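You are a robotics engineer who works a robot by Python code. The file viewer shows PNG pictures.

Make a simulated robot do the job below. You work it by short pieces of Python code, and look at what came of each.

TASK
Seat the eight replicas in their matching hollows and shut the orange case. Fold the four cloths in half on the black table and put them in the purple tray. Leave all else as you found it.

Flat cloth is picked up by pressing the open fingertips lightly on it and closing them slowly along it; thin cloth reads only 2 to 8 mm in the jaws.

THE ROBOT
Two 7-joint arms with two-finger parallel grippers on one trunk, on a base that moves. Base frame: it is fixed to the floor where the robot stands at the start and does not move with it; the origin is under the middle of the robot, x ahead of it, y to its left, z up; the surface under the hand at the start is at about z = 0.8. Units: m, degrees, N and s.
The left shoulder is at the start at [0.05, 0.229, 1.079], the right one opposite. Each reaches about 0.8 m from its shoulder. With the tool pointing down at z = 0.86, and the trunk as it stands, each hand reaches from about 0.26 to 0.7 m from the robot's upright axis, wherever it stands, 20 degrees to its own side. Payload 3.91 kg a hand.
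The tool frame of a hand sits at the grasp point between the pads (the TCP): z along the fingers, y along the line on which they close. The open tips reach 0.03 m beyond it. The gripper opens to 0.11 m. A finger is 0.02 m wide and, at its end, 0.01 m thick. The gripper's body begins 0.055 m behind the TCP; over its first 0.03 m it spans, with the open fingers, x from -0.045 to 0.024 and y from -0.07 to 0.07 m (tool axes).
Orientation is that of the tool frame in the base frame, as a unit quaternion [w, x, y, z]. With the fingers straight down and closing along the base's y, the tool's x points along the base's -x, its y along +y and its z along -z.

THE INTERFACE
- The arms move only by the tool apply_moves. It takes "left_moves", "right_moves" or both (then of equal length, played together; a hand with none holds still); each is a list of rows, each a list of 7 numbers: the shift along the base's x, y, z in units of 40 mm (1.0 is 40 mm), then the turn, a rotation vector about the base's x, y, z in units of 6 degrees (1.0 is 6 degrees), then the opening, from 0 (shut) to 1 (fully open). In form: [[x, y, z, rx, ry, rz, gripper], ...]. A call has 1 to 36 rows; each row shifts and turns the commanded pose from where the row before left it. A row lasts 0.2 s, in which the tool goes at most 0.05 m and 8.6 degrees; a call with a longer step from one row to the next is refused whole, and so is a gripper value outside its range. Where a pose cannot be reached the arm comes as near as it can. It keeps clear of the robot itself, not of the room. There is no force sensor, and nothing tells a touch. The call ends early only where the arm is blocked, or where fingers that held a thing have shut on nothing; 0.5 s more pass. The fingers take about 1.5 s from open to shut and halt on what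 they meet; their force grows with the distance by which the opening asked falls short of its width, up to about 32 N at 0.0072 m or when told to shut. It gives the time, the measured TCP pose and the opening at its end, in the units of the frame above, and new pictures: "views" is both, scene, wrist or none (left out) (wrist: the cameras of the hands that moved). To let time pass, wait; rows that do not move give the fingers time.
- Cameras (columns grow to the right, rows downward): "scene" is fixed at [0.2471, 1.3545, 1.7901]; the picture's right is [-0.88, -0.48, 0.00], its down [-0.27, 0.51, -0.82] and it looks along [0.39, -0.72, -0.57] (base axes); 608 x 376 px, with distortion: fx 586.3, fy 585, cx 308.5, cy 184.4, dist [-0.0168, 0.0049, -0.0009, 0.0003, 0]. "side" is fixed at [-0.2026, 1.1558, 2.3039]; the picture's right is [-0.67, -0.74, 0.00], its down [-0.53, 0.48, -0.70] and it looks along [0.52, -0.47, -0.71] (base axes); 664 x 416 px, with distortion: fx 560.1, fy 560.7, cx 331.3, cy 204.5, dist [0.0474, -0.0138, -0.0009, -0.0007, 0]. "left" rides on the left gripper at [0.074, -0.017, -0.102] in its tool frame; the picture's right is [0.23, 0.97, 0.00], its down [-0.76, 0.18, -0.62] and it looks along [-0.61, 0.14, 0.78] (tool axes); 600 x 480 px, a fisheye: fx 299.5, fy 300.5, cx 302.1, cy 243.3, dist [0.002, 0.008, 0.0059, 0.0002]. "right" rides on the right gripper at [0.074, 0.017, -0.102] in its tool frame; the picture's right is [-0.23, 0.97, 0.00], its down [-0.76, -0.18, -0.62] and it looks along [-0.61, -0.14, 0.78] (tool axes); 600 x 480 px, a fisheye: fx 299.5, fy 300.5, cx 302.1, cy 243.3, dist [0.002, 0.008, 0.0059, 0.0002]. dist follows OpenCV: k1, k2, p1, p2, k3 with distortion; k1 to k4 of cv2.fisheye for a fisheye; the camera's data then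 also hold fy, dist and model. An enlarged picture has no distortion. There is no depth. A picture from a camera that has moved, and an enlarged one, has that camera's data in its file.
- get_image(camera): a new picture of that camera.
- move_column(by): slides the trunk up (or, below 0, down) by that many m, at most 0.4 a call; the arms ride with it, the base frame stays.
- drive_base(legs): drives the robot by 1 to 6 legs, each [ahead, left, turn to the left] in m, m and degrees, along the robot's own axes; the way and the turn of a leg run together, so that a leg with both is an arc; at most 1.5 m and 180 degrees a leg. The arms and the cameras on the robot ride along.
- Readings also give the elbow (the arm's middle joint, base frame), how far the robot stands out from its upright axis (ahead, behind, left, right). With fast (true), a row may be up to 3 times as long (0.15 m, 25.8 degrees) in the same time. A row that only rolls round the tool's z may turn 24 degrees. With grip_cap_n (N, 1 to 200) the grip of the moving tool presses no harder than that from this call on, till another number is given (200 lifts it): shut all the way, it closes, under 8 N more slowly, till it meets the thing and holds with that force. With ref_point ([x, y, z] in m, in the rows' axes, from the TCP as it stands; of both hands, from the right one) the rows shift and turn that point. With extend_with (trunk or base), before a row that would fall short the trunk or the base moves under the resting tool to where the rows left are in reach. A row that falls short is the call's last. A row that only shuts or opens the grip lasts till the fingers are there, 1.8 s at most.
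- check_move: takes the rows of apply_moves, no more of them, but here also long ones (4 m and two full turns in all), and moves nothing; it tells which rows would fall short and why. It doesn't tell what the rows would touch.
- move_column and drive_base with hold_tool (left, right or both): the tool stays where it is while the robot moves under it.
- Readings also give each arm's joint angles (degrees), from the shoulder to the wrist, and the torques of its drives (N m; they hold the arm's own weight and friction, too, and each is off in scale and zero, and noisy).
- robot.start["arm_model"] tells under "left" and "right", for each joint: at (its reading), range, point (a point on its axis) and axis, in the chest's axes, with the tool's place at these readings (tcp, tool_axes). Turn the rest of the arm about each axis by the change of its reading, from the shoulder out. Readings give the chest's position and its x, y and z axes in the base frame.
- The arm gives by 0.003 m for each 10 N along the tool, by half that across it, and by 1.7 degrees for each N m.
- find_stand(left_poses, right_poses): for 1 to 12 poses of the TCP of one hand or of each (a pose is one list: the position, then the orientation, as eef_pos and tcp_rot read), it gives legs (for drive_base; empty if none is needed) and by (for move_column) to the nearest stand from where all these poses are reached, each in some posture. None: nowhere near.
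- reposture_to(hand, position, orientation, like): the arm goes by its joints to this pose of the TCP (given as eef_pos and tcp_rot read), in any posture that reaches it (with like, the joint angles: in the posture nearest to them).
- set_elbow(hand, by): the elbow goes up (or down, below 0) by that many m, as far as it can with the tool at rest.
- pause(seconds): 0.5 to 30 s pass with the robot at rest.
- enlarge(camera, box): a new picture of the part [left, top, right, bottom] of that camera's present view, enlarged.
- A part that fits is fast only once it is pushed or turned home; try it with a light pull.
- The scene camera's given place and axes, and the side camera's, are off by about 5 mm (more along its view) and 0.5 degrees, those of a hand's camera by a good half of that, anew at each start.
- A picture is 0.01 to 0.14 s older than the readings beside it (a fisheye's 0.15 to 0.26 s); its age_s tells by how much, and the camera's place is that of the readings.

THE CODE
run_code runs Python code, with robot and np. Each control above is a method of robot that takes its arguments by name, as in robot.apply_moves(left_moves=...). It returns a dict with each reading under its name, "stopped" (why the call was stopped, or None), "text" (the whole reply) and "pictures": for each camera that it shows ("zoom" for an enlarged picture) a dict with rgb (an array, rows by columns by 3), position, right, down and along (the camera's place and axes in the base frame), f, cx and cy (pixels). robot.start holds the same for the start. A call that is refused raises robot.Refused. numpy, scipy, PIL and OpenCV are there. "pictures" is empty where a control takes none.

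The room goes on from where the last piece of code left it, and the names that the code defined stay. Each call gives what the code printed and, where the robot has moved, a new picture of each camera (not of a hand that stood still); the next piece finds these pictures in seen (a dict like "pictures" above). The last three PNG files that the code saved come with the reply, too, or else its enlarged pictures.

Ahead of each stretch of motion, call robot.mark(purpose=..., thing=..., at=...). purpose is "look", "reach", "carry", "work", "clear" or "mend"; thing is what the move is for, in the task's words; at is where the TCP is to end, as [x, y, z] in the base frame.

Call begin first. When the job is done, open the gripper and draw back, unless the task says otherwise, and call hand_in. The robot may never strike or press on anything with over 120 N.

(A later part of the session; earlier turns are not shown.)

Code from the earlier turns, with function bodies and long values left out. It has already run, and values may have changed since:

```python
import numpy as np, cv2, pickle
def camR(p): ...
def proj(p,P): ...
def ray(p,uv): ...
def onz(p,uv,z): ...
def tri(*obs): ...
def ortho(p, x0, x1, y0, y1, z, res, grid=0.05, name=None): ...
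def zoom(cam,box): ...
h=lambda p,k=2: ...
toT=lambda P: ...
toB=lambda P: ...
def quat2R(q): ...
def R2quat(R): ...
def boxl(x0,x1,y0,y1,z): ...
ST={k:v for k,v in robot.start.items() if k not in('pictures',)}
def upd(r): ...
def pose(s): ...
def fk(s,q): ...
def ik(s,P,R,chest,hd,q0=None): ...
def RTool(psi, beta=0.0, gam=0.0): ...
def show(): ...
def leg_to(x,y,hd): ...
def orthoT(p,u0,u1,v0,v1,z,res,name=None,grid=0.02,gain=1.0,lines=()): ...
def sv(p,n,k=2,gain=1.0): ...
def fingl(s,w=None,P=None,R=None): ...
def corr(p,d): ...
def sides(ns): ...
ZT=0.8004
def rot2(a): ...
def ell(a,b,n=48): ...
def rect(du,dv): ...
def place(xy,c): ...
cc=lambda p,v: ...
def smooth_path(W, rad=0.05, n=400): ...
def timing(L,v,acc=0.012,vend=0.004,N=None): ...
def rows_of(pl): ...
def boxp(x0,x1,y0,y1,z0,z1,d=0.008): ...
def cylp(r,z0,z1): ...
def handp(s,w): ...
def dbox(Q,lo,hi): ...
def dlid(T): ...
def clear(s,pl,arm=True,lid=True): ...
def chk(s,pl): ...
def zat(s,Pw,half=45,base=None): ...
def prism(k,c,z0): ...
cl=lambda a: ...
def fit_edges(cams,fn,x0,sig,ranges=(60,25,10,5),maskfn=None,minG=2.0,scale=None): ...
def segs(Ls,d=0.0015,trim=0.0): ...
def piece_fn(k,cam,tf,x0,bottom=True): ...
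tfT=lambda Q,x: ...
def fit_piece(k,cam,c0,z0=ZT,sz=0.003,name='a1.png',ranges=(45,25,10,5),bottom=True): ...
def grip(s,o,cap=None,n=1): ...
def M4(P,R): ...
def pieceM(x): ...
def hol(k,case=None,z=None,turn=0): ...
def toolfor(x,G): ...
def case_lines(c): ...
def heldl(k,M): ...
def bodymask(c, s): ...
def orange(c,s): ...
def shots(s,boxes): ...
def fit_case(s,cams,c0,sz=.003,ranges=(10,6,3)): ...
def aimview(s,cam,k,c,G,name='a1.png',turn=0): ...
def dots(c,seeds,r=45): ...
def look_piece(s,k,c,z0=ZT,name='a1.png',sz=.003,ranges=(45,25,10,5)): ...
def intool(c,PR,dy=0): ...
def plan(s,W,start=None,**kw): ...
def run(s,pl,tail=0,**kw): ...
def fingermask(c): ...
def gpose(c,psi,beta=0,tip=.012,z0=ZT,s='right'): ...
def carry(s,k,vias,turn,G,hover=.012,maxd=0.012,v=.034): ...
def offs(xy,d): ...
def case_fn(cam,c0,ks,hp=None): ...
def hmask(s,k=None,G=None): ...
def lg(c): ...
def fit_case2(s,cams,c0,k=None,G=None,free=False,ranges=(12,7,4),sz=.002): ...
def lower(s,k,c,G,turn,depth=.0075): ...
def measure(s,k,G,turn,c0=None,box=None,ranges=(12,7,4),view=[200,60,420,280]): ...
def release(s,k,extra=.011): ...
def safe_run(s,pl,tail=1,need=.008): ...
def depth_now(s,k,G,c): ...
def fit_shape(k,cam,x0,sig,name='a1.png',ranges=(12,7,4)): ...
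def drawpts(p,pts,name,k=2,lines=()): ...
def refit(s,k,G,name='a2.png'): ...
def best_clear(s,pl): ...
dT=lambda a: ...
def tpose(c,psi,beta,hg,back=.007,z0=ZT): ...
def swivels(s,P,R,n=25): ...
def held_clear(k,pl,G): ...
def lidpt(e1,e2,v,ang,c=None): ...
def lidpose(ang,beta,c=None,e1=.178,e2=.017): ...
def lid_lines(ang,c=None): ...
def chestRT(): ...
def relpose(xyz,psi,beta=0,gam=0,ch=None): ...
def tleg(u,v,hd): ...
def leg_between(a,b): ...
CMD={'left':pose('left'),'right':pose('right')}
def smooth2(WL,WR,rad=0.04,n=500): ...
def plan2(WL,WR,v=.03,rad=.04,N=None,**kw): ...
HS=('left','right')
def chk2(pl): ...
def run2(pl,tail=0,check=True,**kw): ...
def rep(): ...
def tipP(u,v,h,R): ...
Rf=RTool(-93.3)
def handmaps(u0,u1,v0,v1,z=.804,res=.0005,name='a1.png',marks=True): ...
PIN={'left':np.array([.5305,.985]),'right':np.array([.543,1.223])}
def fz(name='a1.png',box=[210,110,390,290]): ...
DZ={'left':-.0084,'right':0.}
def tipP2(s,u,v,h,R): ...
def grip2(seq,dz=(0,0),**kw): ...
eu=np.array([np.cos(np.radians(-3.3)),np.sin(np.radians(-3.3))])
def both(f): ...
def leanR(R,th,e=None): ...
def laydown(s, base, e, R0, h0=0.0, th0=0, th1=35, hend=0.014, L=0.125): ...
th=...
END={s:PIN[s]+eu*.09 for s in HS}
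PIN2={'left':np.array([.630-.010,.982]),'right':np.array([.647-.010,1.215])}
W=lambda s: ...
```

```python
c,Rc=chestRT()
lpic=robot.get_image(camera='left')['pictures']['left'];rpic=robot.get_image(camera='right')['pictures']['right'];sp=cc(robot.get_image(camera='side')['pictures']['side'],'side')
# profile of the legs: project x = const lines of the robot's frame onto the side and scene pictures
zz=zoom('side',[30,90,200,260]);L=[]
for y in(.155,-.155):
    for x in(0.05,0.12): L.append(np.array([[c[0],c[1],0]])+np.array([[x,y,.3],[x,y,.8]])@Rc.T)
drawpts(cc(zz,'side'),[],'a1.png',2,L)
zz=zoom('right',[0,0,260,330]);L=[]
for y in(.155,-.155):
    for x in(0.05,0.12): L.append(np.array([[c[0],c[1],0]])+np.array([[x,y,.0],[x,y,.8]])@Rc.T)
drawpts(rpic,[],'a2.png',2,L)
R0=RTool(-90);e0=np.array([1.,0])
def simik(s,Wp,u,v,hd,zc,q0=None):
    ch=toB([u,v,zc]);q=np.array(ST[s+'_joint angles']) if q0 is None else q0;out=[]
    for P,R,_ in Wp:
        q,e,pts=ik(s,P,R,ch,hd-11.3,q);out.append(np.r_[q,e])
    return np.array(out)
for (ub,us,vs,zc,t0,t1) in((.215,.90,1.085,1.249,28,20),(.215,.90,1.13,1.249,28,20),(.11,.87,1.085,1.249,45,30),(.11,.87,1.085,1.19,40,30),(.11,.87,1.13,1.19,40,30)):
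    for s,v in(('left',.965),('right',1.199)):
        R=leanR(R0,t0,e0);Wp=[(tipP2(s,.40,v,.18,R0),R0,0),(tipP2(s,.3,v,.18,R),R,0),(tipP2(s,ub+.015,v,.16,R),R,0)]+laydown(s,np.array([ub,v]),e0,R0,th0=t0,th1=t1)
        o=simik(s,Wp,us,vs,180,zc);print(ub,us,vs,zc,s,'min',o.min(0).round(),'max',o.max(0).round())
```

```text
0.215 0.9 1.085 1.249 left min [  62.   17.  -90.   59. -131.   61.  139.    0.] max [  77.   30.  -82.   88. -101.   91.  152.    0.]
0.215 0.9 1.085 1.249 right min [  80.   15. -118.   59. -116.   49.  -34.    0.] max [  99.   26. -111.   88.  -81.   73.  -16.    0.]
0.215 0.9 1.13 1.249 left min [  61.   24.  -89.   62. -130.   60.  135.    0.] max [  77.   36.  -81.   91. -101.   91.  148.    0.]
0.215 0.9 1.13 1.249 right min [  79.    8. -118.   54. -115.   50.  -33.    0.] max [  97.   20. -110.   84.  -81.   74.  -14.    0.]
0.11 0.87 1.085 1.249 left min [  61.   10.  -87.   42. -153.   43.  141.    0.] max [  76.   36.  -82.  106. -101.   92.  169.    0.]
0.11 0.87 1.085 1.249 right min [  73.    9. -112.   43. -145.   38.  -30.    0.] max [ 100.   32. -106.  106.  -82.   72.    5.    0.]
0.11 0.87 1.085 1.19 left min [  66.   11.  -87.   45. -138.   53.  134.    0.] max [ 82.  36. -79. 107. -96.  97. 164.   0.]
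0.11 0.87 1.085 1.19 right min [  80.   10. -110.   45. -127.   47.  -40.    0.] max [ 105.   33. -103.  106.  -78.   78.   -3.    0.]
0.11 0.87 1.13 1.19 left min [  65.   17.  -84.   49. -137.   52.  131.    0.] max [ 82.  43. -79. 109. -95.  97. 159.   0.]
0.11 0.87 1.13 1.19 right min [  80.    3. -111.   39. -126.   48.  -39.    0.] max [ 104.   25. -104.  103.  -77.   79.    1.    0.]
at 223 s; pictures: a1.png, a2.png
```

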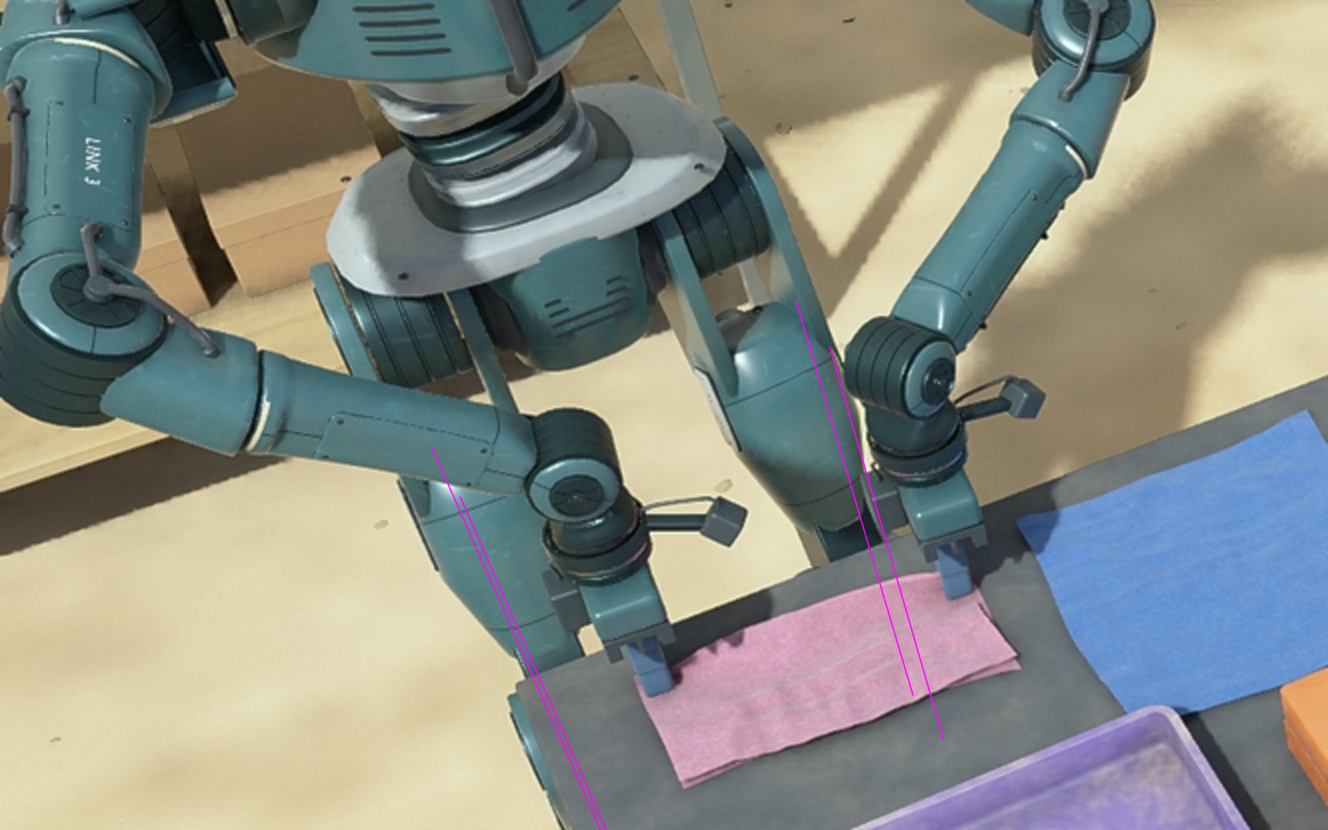

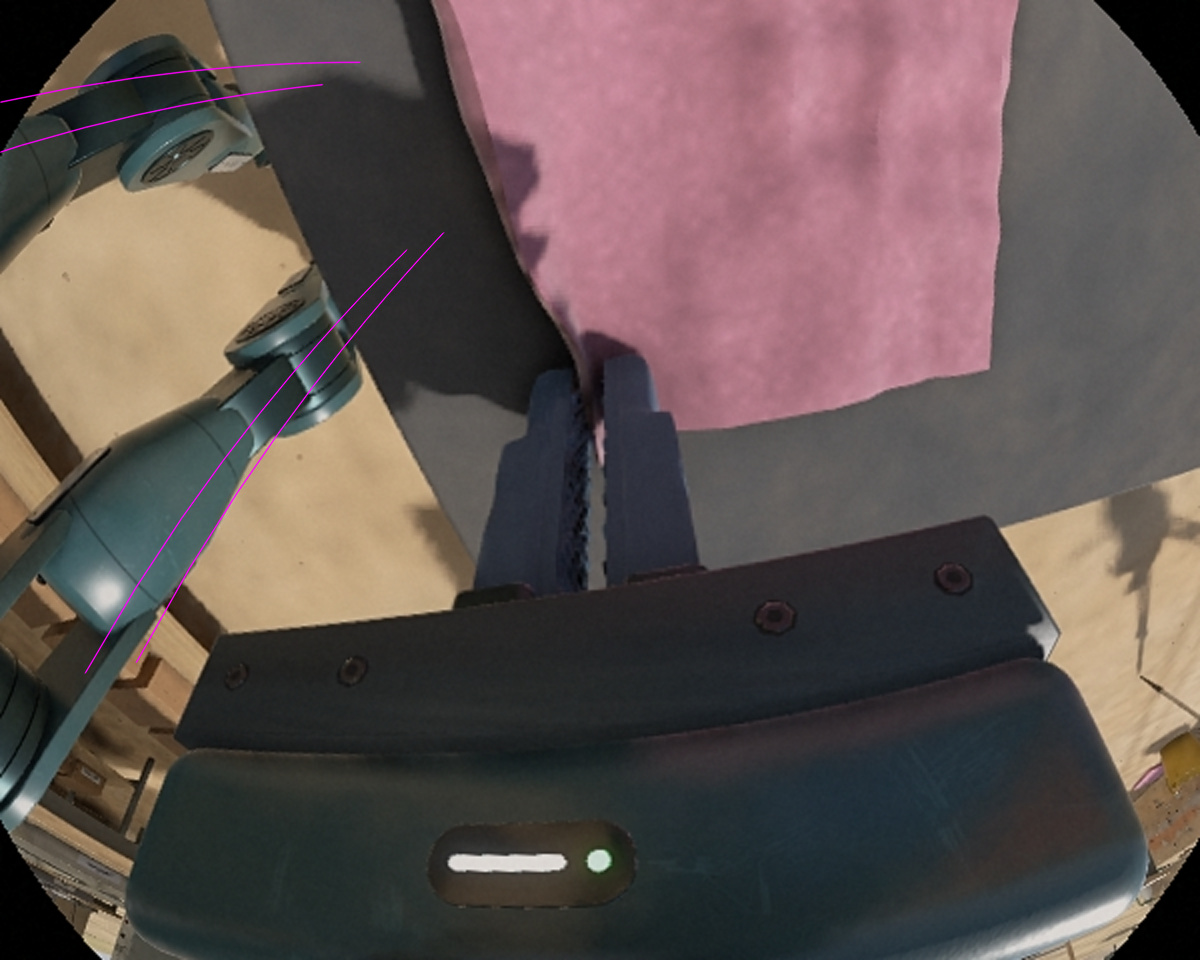

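```python
def liftW(s,p,R,e,to=None):
    return [(tipP2(s,*(p+e*a),b,R),R,0) for a,b in((-.004,.03),(-.03,.08),(-.075,.125),(-.10,.185))]
W=lambda s:liftW(s,PIN2[s],Rf,eu)
robot.mark(purpose='carry',thing='the folded pink cloth',at=list(tipP2('right',.335,1.2,.045,Rf)))
run2(plan2(*both(W),v=.022,acc=.007,rad=.03),tail=0)
def drive_to(u,v,hd=180,**kw):
    global CMD
    r=upd(robot.drive_base(legs=[tleg(u,v,hd)],**kw));CMD={s:pose(s) for s in HS};b=ST['robot x, y, heading'];print('base',toT([b[0],b[1],0])[:2],(b[2]+11.3)%360,r['stopped'],'t',ST['time_s']);rep()
drive_to(.90,1.11)
sv(zoom('scene',[30,170,300,376]),'a1.png',2)
handmaps(.05,.45,.88,1.29,z=.84,res=.0007,name='a2.png')
```

```text
l T [0.5201 0.9878 1.008 ] err [-0.  0.  0.] open 0.003 q [  79   24  -82   76 -100   91  134] tq [13.85, -0.04, 6.76, 0.74, -0.03, 0.03, 0.0]
r T [0.5369 1.2214 1.0161] err [-0.3  0.6 -0.3] open 0.0023 q [ 100   25 -113   86  -79   72  -26] tq [14.94, -0.31, 5.84, -1.43, 0.02, 0.05, -0.09]
base [0.9415 1.1236] 181.20000000000002 stopped in leg 1: the robot was blocked (the scanner: something stands in the base's way); the commanded pose is now the measured one t 231.7
l T [0.4003 0.9958 1.0076] err [0. 0. 0.] open 0.003 q [  79   24  -82   76 -100   91  134] tq [13.9, 0.25, 6.74, 0.95, -0.05, 0.0, -0.01]
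r T [0.43   1.2277 1.0159] err [0. 0. 0.] open 0.0023 q [ 100   25 -113   86  -79   72  -26] tq [14.88, 0.4, 5.58, -0.99, -0.08, 0.0, -0.03]
at 232 s; pictures: scene, right, left, side, a1.png, a2.png
```

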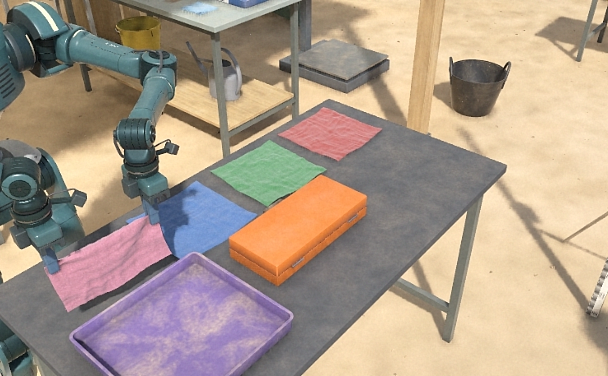

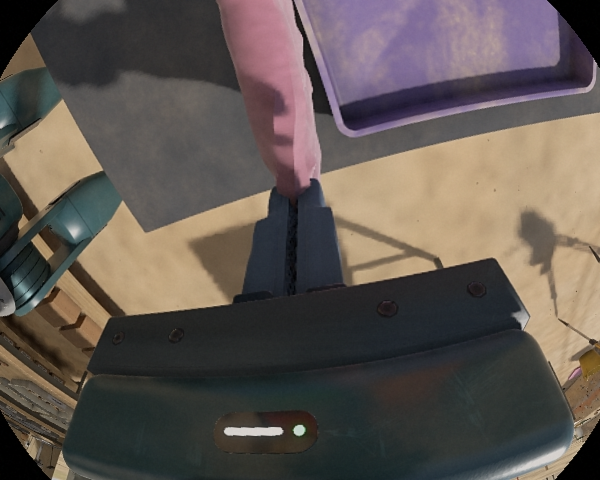

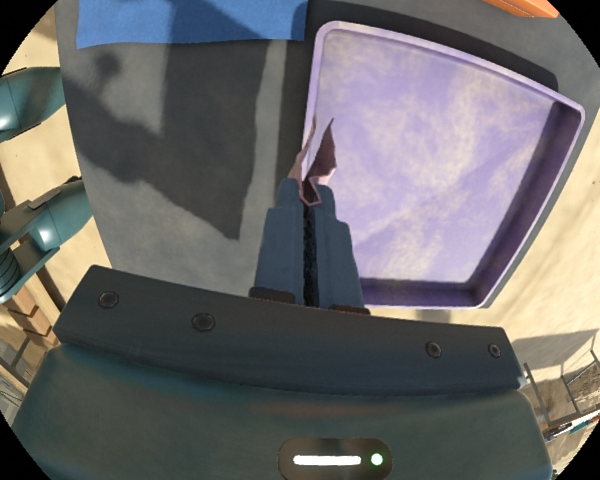

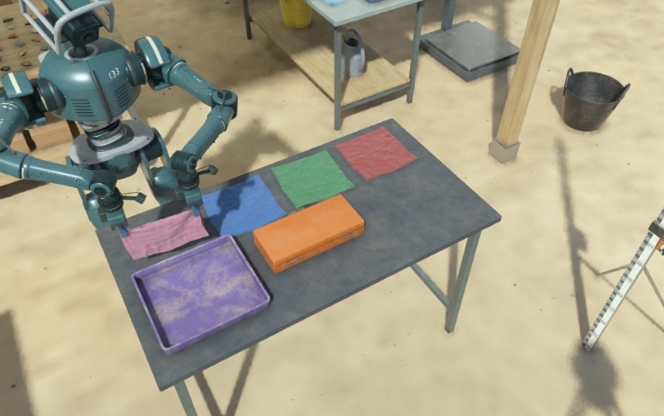

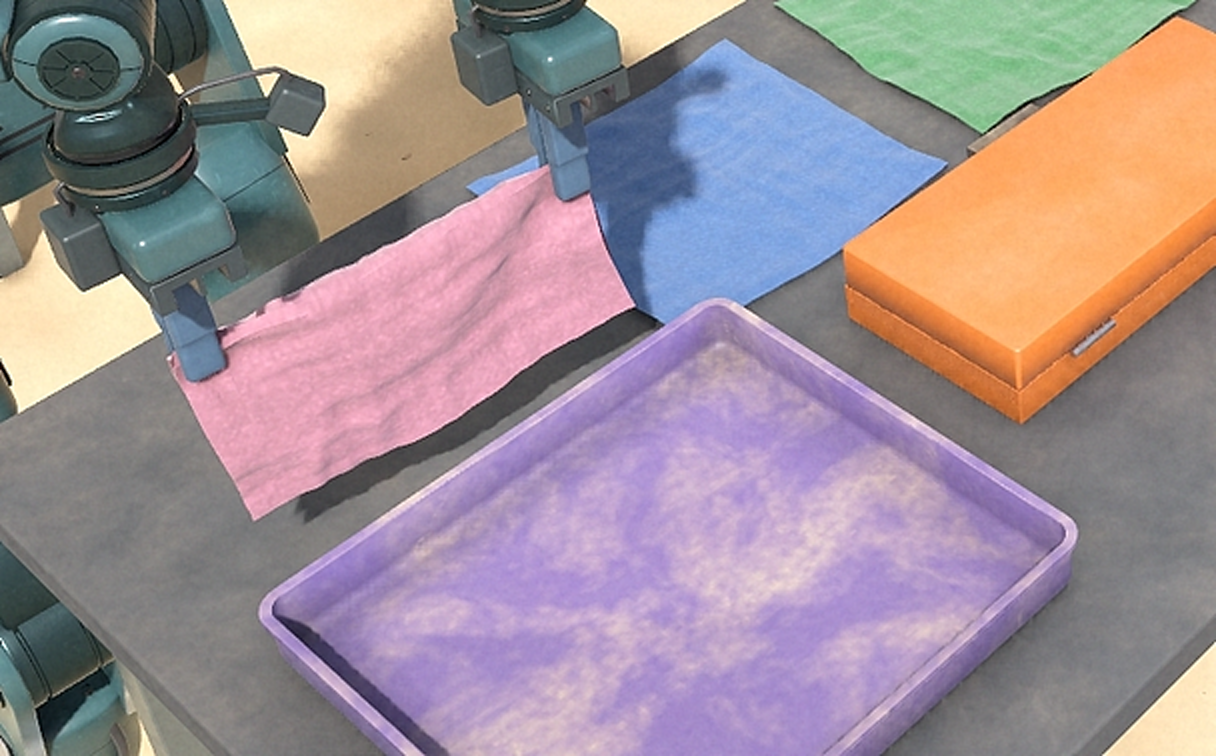

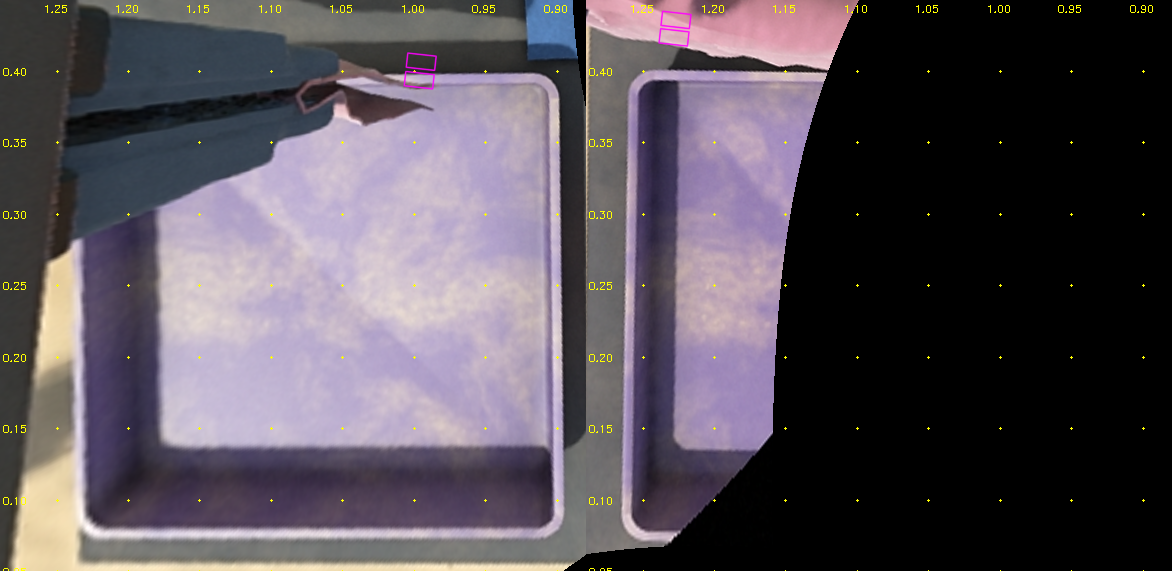

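```python
def trayW(s,ub,vc,sep,h0,th0,th1,hend=.014,k=.95):
    v=vc+(sep/2 if s=='right' else -sep/2);out=[]
    for u,hh,th in((ub+.10,.185,th0*.55),(ub+.016,h0+.15,th0)):
        R=leanR(R0,th,e0);out.append((tipP2(s,u,v,hh,R),R,0))
    pts=[(.020,.118),(.042,.100),(.072,.076),(.100,.048),(.118,.027),(.125,hend/k)]
    for i,(a,b) in enumerate(pts):
        R=leanR(R0,th0+(th1-th0)*i/5,e0);out.append((tipP2(s,ub+a*k,v,h0+b*k,R),R,0))
    return out
def sepnow():
    t=[toT(CMD[s][0]+CMD[s][1][:,2]*.031)[:2] for s in HS];return np.linalg.norm(t[0]-t[1])
sep=sepnow();print(sep)
W=lambda s:trayW(s,.220,1.08,sep,.005,33,22)
pl=plan2(*both(W),v=.018,acc=.006,rad=[.05,.03,.02,.02,.02,.02,.02]);print(len(pl['left'][0]))
robot.mark(purpose='carry',thing='the folded pink cloth',at=list(W('right')[-1][0]))
run2(pl,tail=2)
sv(zoom('scene',[60,220,300,376]),'a1.png',2);fz('a2.png',[130,40,470,320])
```

```text
0.23372896559921738
24
l T [0.3511 0.9631 0.8391] err [ 0.7 -0.1 -0.6] open 0.003 q [  63   24  -90   67 -127   57  143] tq [13.9, 0.19, 5.87, 1.49, -0.25, -0.24, 0.01]
r T [0.3502 1.1967 0.8483] err [-0.2 -0.1  0.2] open 0.0023 q [  81   11 -123   64 -108   45  -19] tq [15.32, -0.7, 4.79, -1.47, -0.3, -0.11, -0.01]
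at 237 s; pictures: scene, right, left, side, a1.png, a2.png
```

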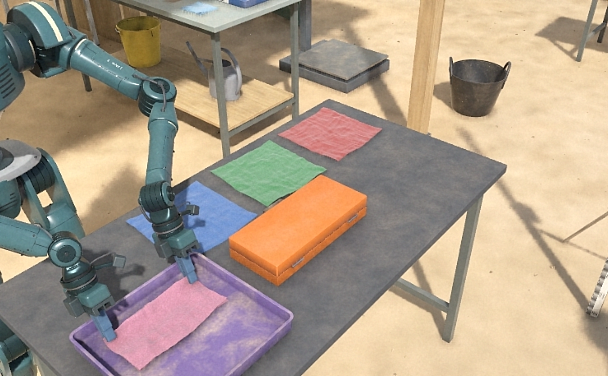

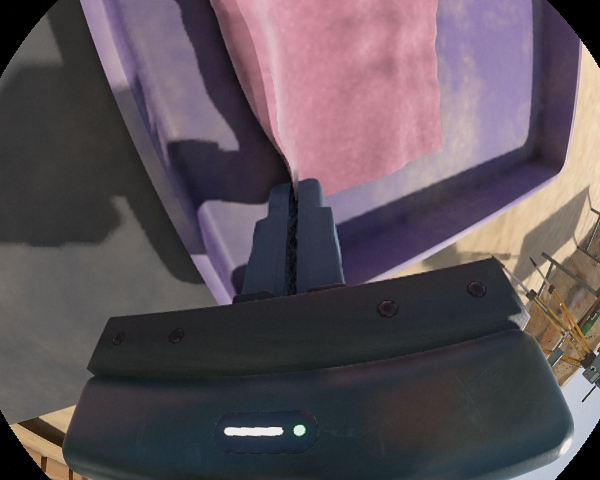

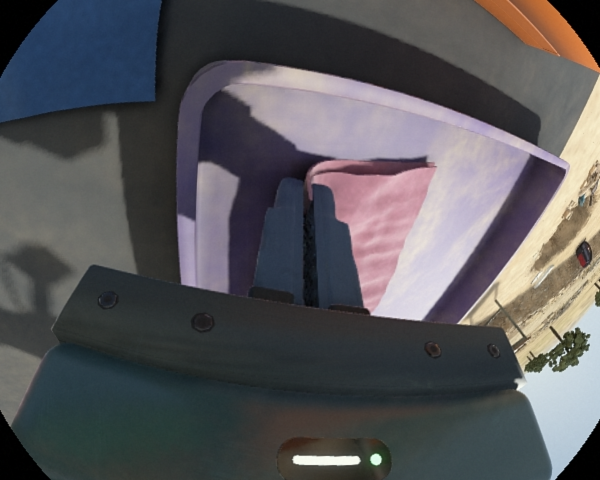

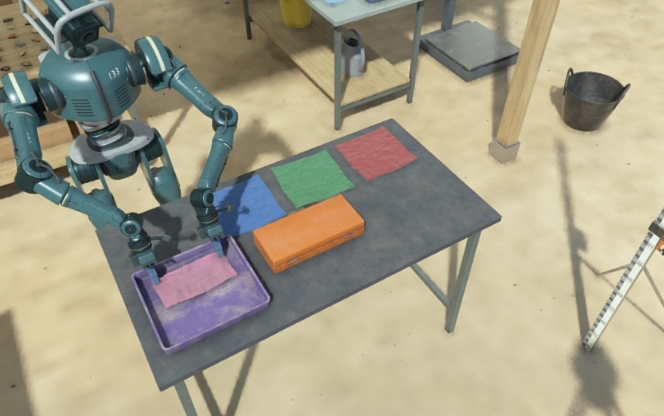

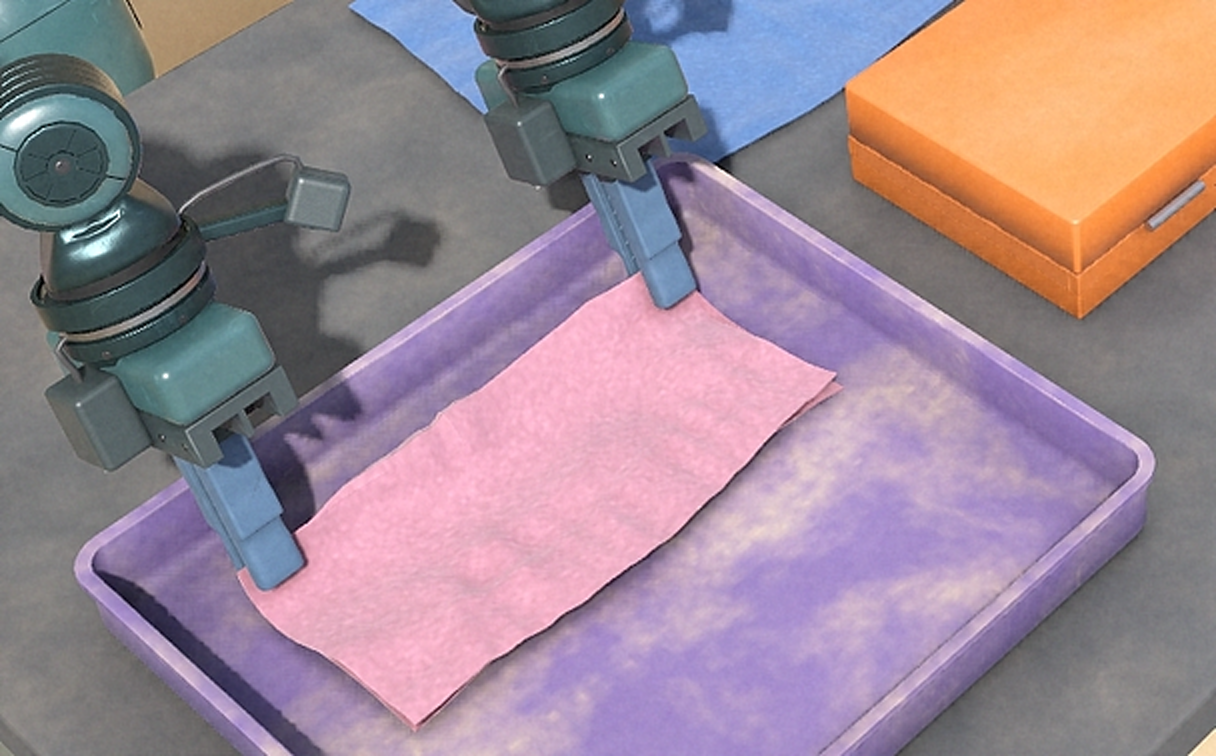

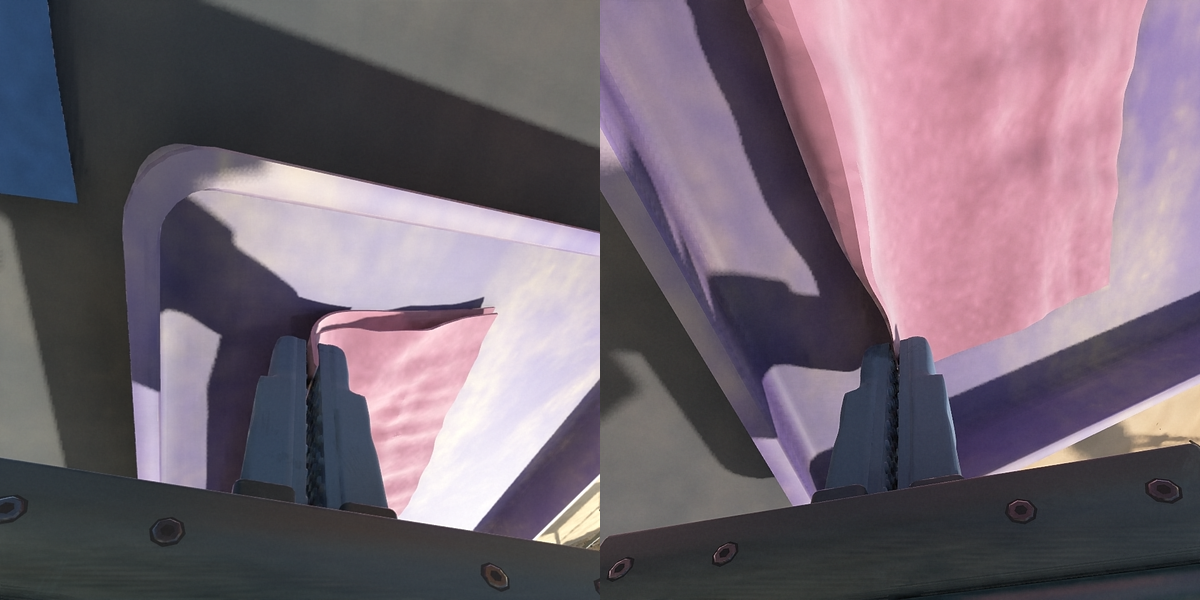

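```python
def letgo_and_back(name,x=.495,hh=.12,y=.118):
    robot.mark(purpose='clear',thing=name,at=list(relpose([x,-y,ZT+hh+.031],90)[0]))
    grip2([.15])
    def W(s):
        P,R=CMD[s];Pr,Rr=relpose([x,y if s=='left' else -y,ZT+hh+.031+DZ[s]],90)
        return [(P-R[:,2]*.035,R,.2),(P-R[:,2]*.06+[0,0,.03],R,.3),(Pr,Rr,.36)]
    run2(plan2(*both(W),v=.028,rad=.03),tail=0)
letgo_and_back('the folded pink cloth')
robot.mark(purpose='reach',thing='the blue cloth',at=list(toB([.538,.92,.83])))
drive_to(1.03,.815,180)
sv(zoom('scene',[60,220,300,376]),'a1.png',2)
handmaps(.37,.71,.63,1.0,z=.800,res=.0006,name='a2.png')
```

```text
None
l T [0.35   0.9624 0.8397] err [-0.4 -0.7 -0. ] open 0.0172 q [  63   24  -90   67 -127   57  143] tq [13.33, 0.04, 5.87, 1.34, -0.18, -0.31, -0.06]
r T [0.3502 1.1967 0.8482] err [-0.2 -0.1  0.1] open 0.0165 q [  81   11 -123   64 -108   45  -19] tq [15.58, -0.5, 4.44, -1.21, -0.26, -0.12, -0.08]
l T [0.4482 0.9932 0.9434] err [0.4 0.1 0.4] open 0.0403 q [  72   29  -85   87 -106   85  148] tq [12.41, 0.64, 6.82, 1.31, -0.04, -0.05, -0.05]
r T [0.4432 1.2292 0.9509] err [ 0.4  0.2 -0.5] open 0.0376 q [  95   24 -117   86  -84   65  -31] tq [15.1, 0.41, 5.59, -0.66, -0.1, -0.03, -0.06]
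base [1.0253 0.8143] 179.60000000000002 None t 243.6
l T [0.5335 0.7014 0.9432] err [0. 0. 0.] open 0.0403 q [  72   29  -85   87 -106   85  148] tq [12.7, 0.22, 6.49, 1.17, 0.02, 0.04, -0.01]
r T [0.5345 0.9376 0.951 ] err [0. 0. 0.] open 0.0376 q [  95   24 -117   86  -84   65  -31] tq [14.76, 0.21, 5.68, -0.83, 0.03, -0.04, -0.07]
at 244 s; pictures: scene, right, left, side, a1.png, a2.png
```

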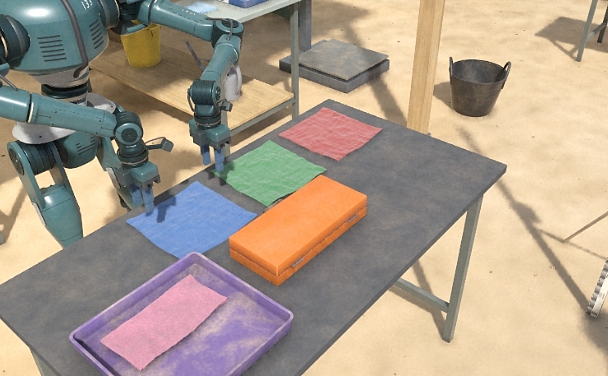

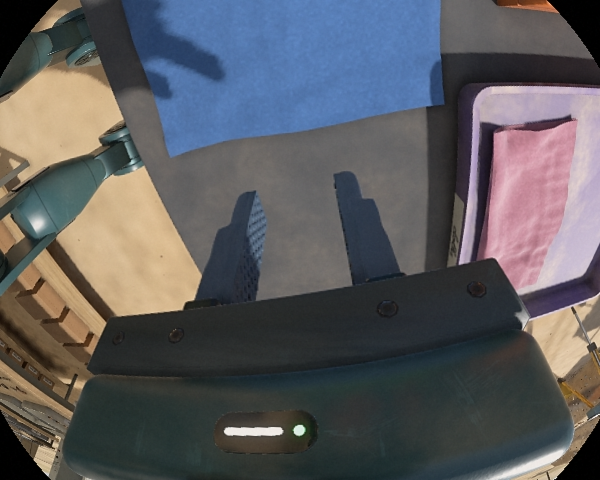

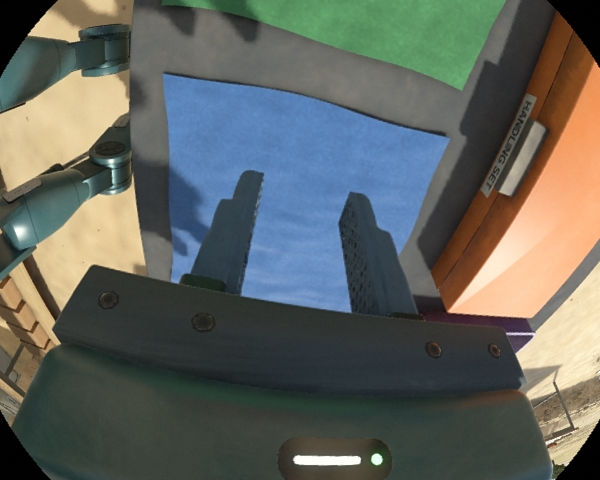

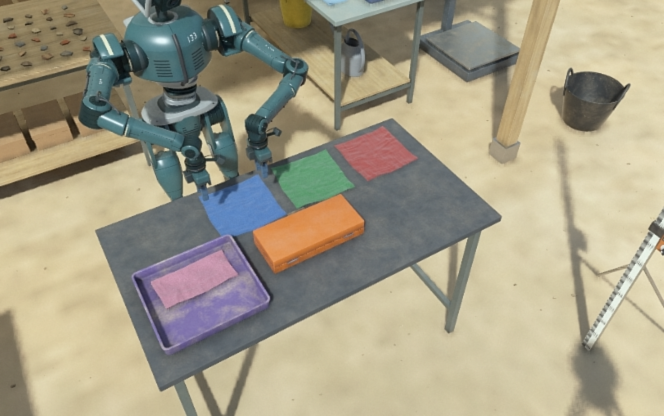

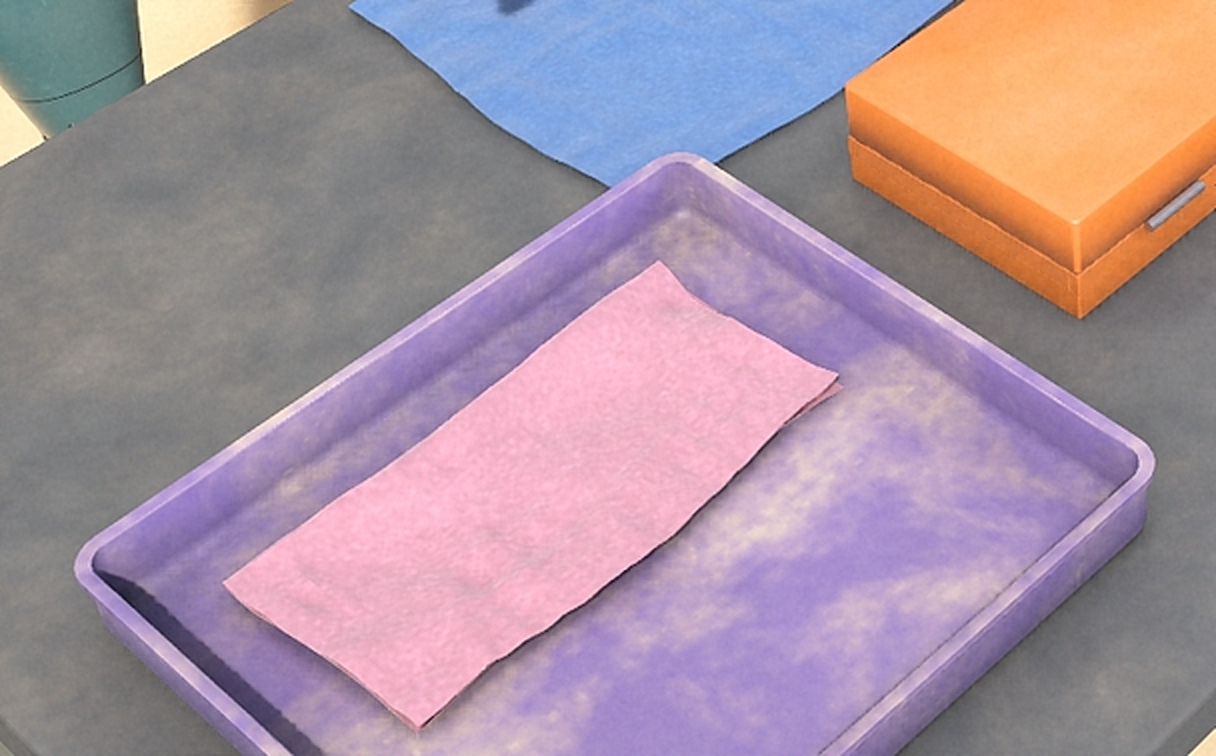

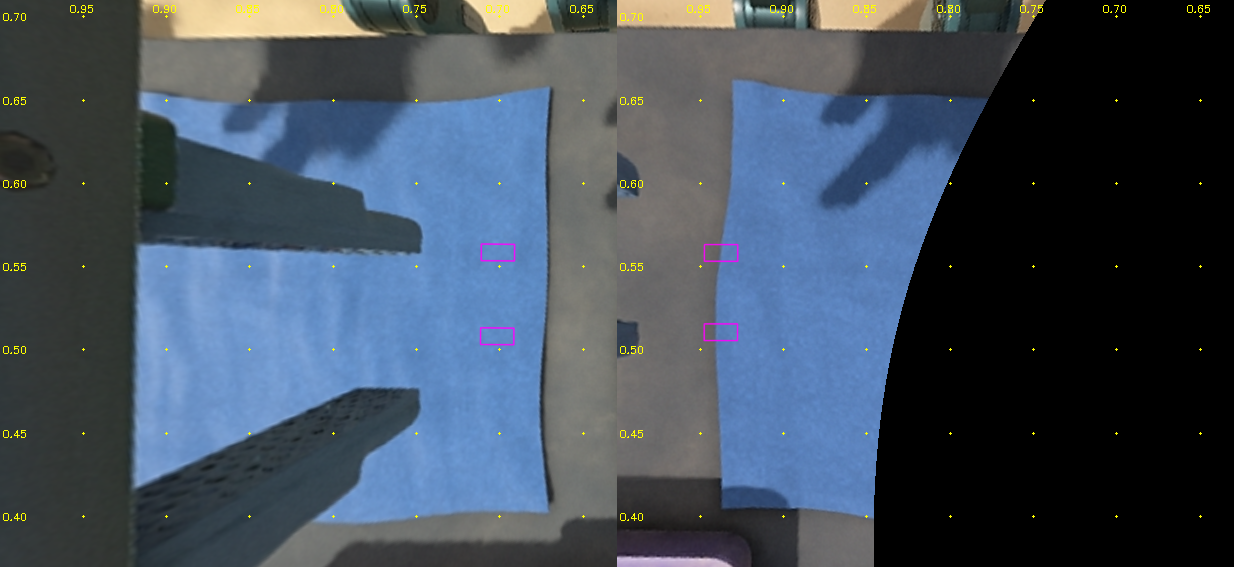

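```python
PIN={'left':np.array([0.5305,0.688]),'right':np.array([0.533,0.923])}
eu=np.array([1.,0]);Rf=RTool(-90)
robot.mark(purpose='reach',thing='blue cloth',at=list(tipP2('right',*PIN['right'],0,Rf)))
run2(plan2(*both(lambda s:[(tipP2(s,*PIN[s],.05,Rf),Rf,.36),(tipP2(s,*PIN[s],.010,Rf),Rf,.36),(tipP2(s,*PIN[s],-.0015,Rf),Rf,.36)]),v=.018,acc=.005,vend=.002,rad=.02),tail=2)
handmaps(.38,.70,.63,.98,res=.0007)
```

```text
l T [0.5312 0.6874 0.8245] err [ 0.7 -0.6  3. ] open 0.037 q [  61   25  -89   73 -112   72  141] tq [10.38, 0.57, 4.59, 1.55, -0.05, -0.5, 0.02]
r T [0.5335 0.9227 0.8327] err [ 0.5 -0.3  2.8] open 0.0376 q [  80   16 -120   72  -90   56  -32] tq [13.08, -0.22, 3.79, -0.33, -0.02, -0.15, -0.07]
at 246 s; pictures: scene, right, left, side, a1.png
```

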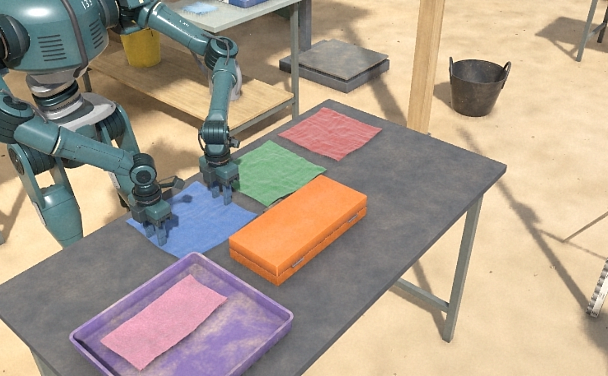

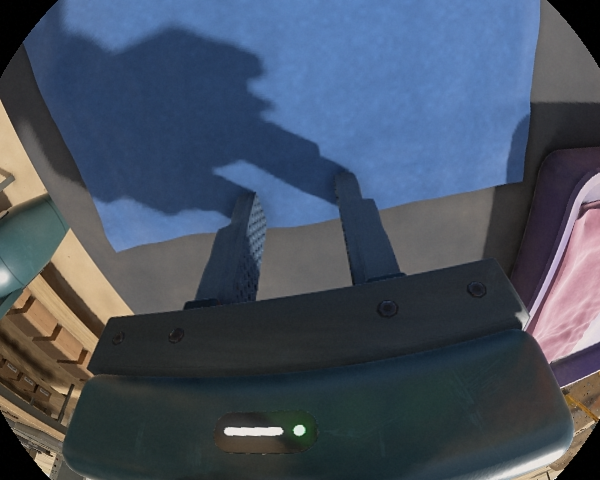

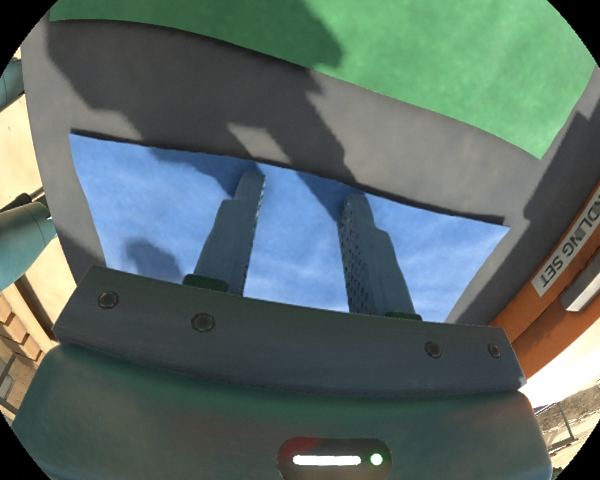

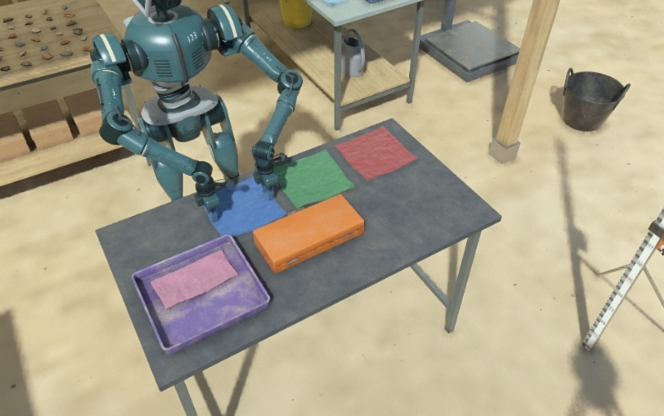

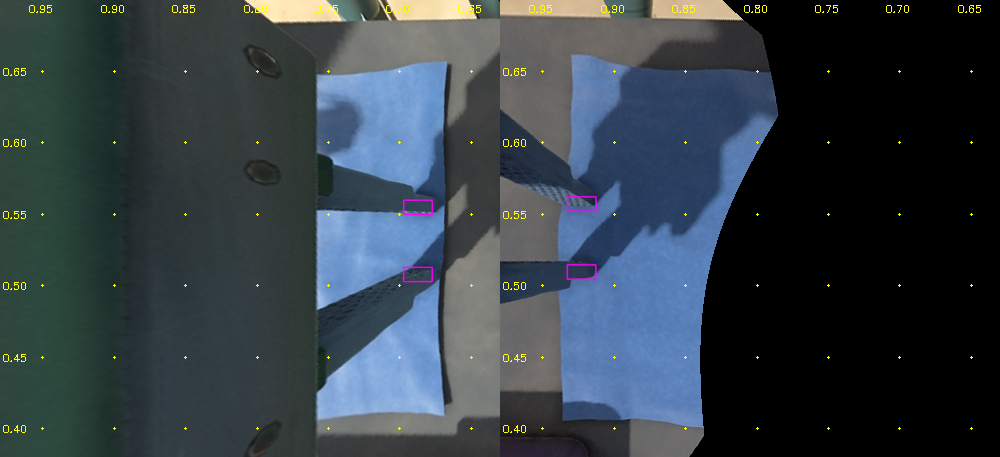

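```python
robot.mark(purpose='work',thing='blue cloth',at=list(CMD['right'][0]))
grip2([.32,.28,.24,.20,.16,.12,0,0])
```

```text
None
l T [0.5305 0.6884 0.8245] err [-0.   0.4  3. ] open 0.0023 q [  61   25  -89   73 -112   72  141] tq [9.93, 1.18, 4.07, 1.38, 0.02, -0.12, 0.01]
r T [0.5327 0.9225 0.8324] err [-0.3 -0.5  2.5] open 0.0023 q [  80   16 -120   72  -89   56  -33] tq [11.85, 0.26, 3.47, -0.46, -0.03, 0.08, -0.08]
at 250 s; pictures: scene, right, left, side
```

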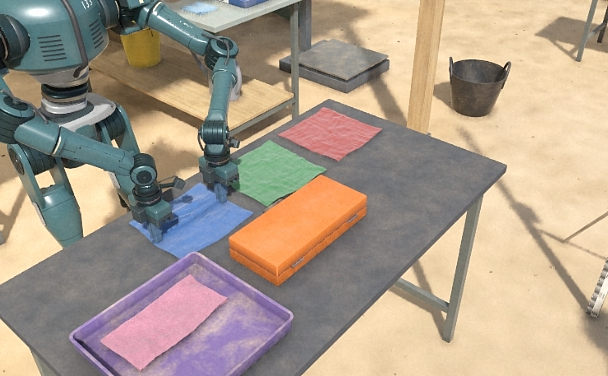

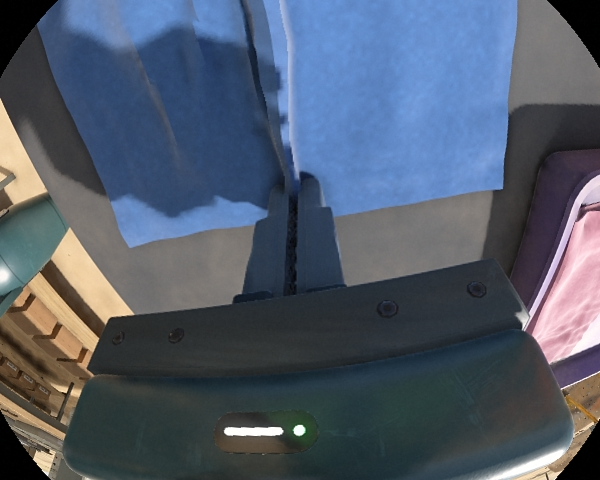

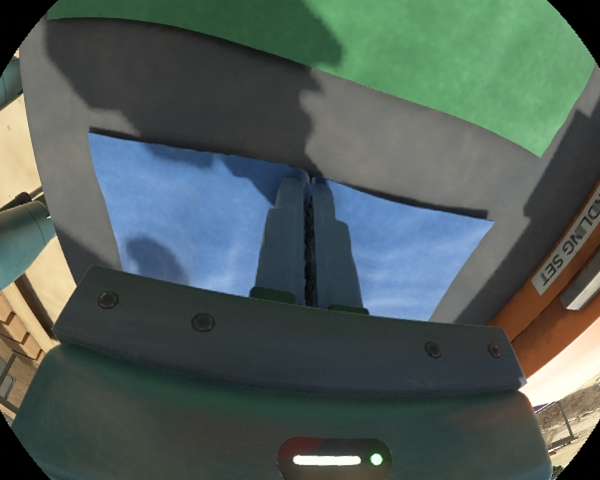

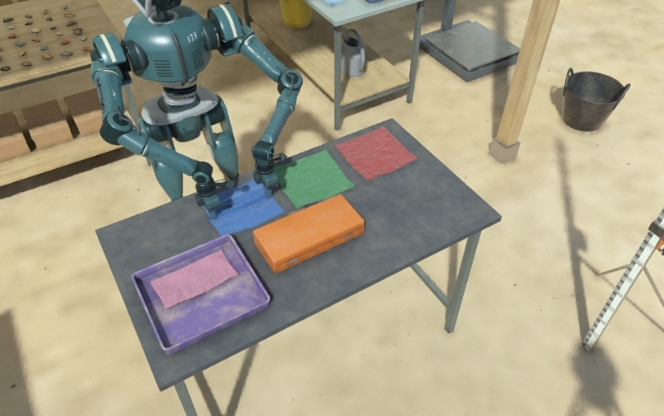

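```python
robot.mark(purpose='work',thing='blue cloth',at=list(tipP2('right',*(PIN['right']-eu*.035),.135,Rf)))
run2(plan2(*both(lambda s:[(tipP2(s,*(PIN[s]+eu*a),b,Rf),Rf,0) for a,b in((0,.06),(-.012,.105),(-.035,.135))]),v=.018,acc=.006))
sv(zoom('scene',[100,130,300,290]),'a1.png',2)
for th in (26,22,18):
    pl=plan2(*both(lambda s:laydown(s,PIN[s]-eu*.035,eu,Rf,th1=th)),v=.014,acc=.006,rad=.02)
    if chk2(pl): print('ok',th);break
```

```text
l T [0.496  0.6874 0.9584] err [ 0.5 -0.6  0.4] open 0.0023 q [  73   27  -82   78 -104   86  140] tq [13.91, 1.04, 6.53, 0.69, -0.16, 0.4, -0.03]
r T [0.4982 0.9221 0.9669] err [ 0.2 -0.9  0.5] open 0.0023 q [  94   19 -114   75  -80   69  -37] tq [15.91, 1.22, 5.29, -1.18, -0.16, 0.38, -0.11]
ok 26
at 254 s; pictures: scene, right, left, side, a1.png
```

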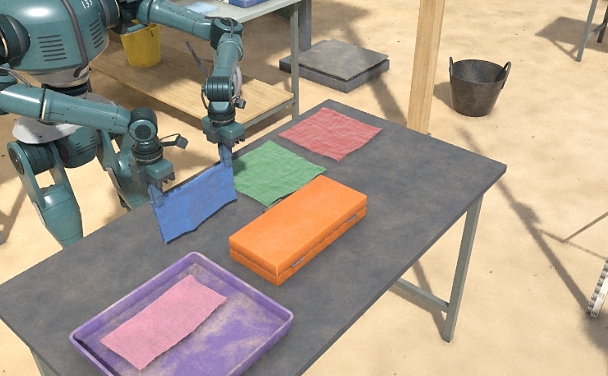

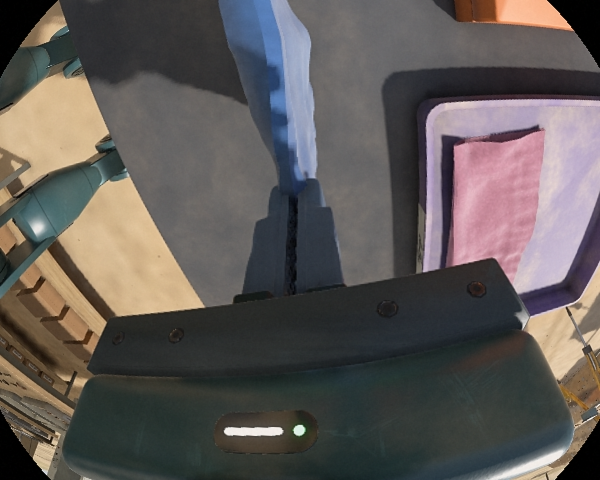

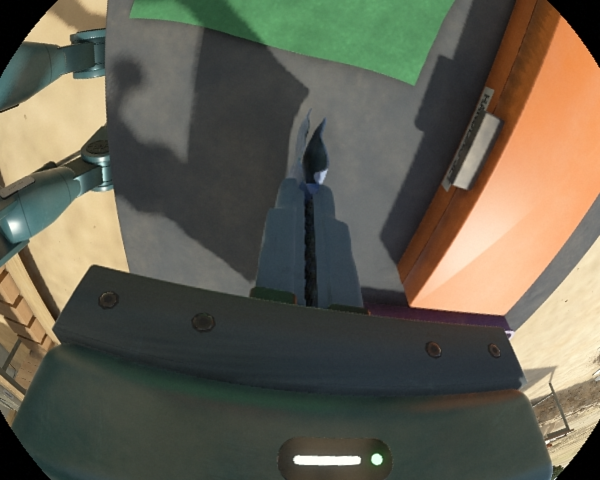

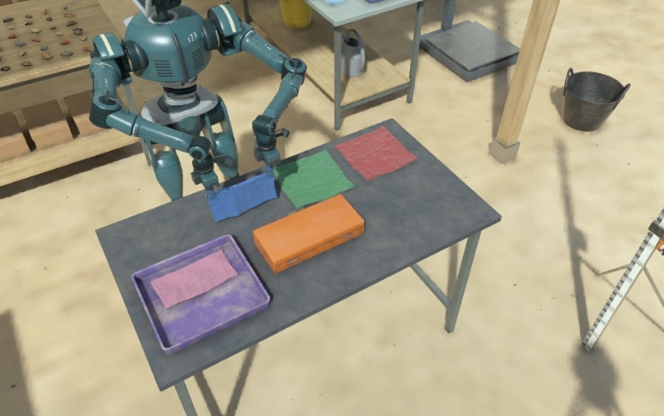

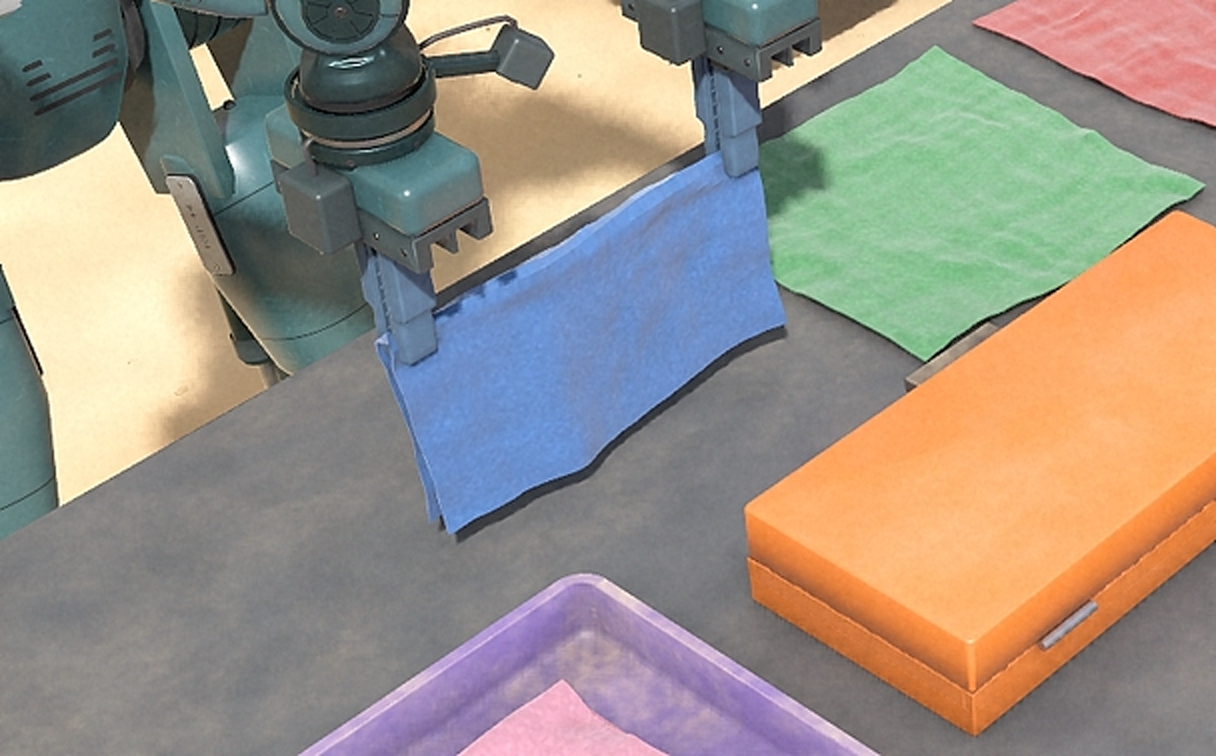

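```python
robot.mark(purpose='work',thing='blue cloth',at=list(pl['right'][0][-1,:3]))
run2(pl)
sv(zoom('scene',[100,130,300,290]),'a1.png',2)
```

```text
l T [0.6347 0.6878 0.8338] err [ 0.6 -0.2 -0.1] open 0.0023 q [  44   40  -87  113 -159   75  173] tq [9.01, 1.95, 4.9, 3.11, -0.41, 0.27, -0.01]
r T [0.6372 0.9218 0.8427] err [ 0.6 -1.2  0.4] open 0.0023 q [  82   24 -130  112 -147   63   26] tq [11.31, 1.41, 3.82, 0.61, -0.41, 0.47, -0.09]
at 257 s; pictures: scene, right, left, side, a1.png
```

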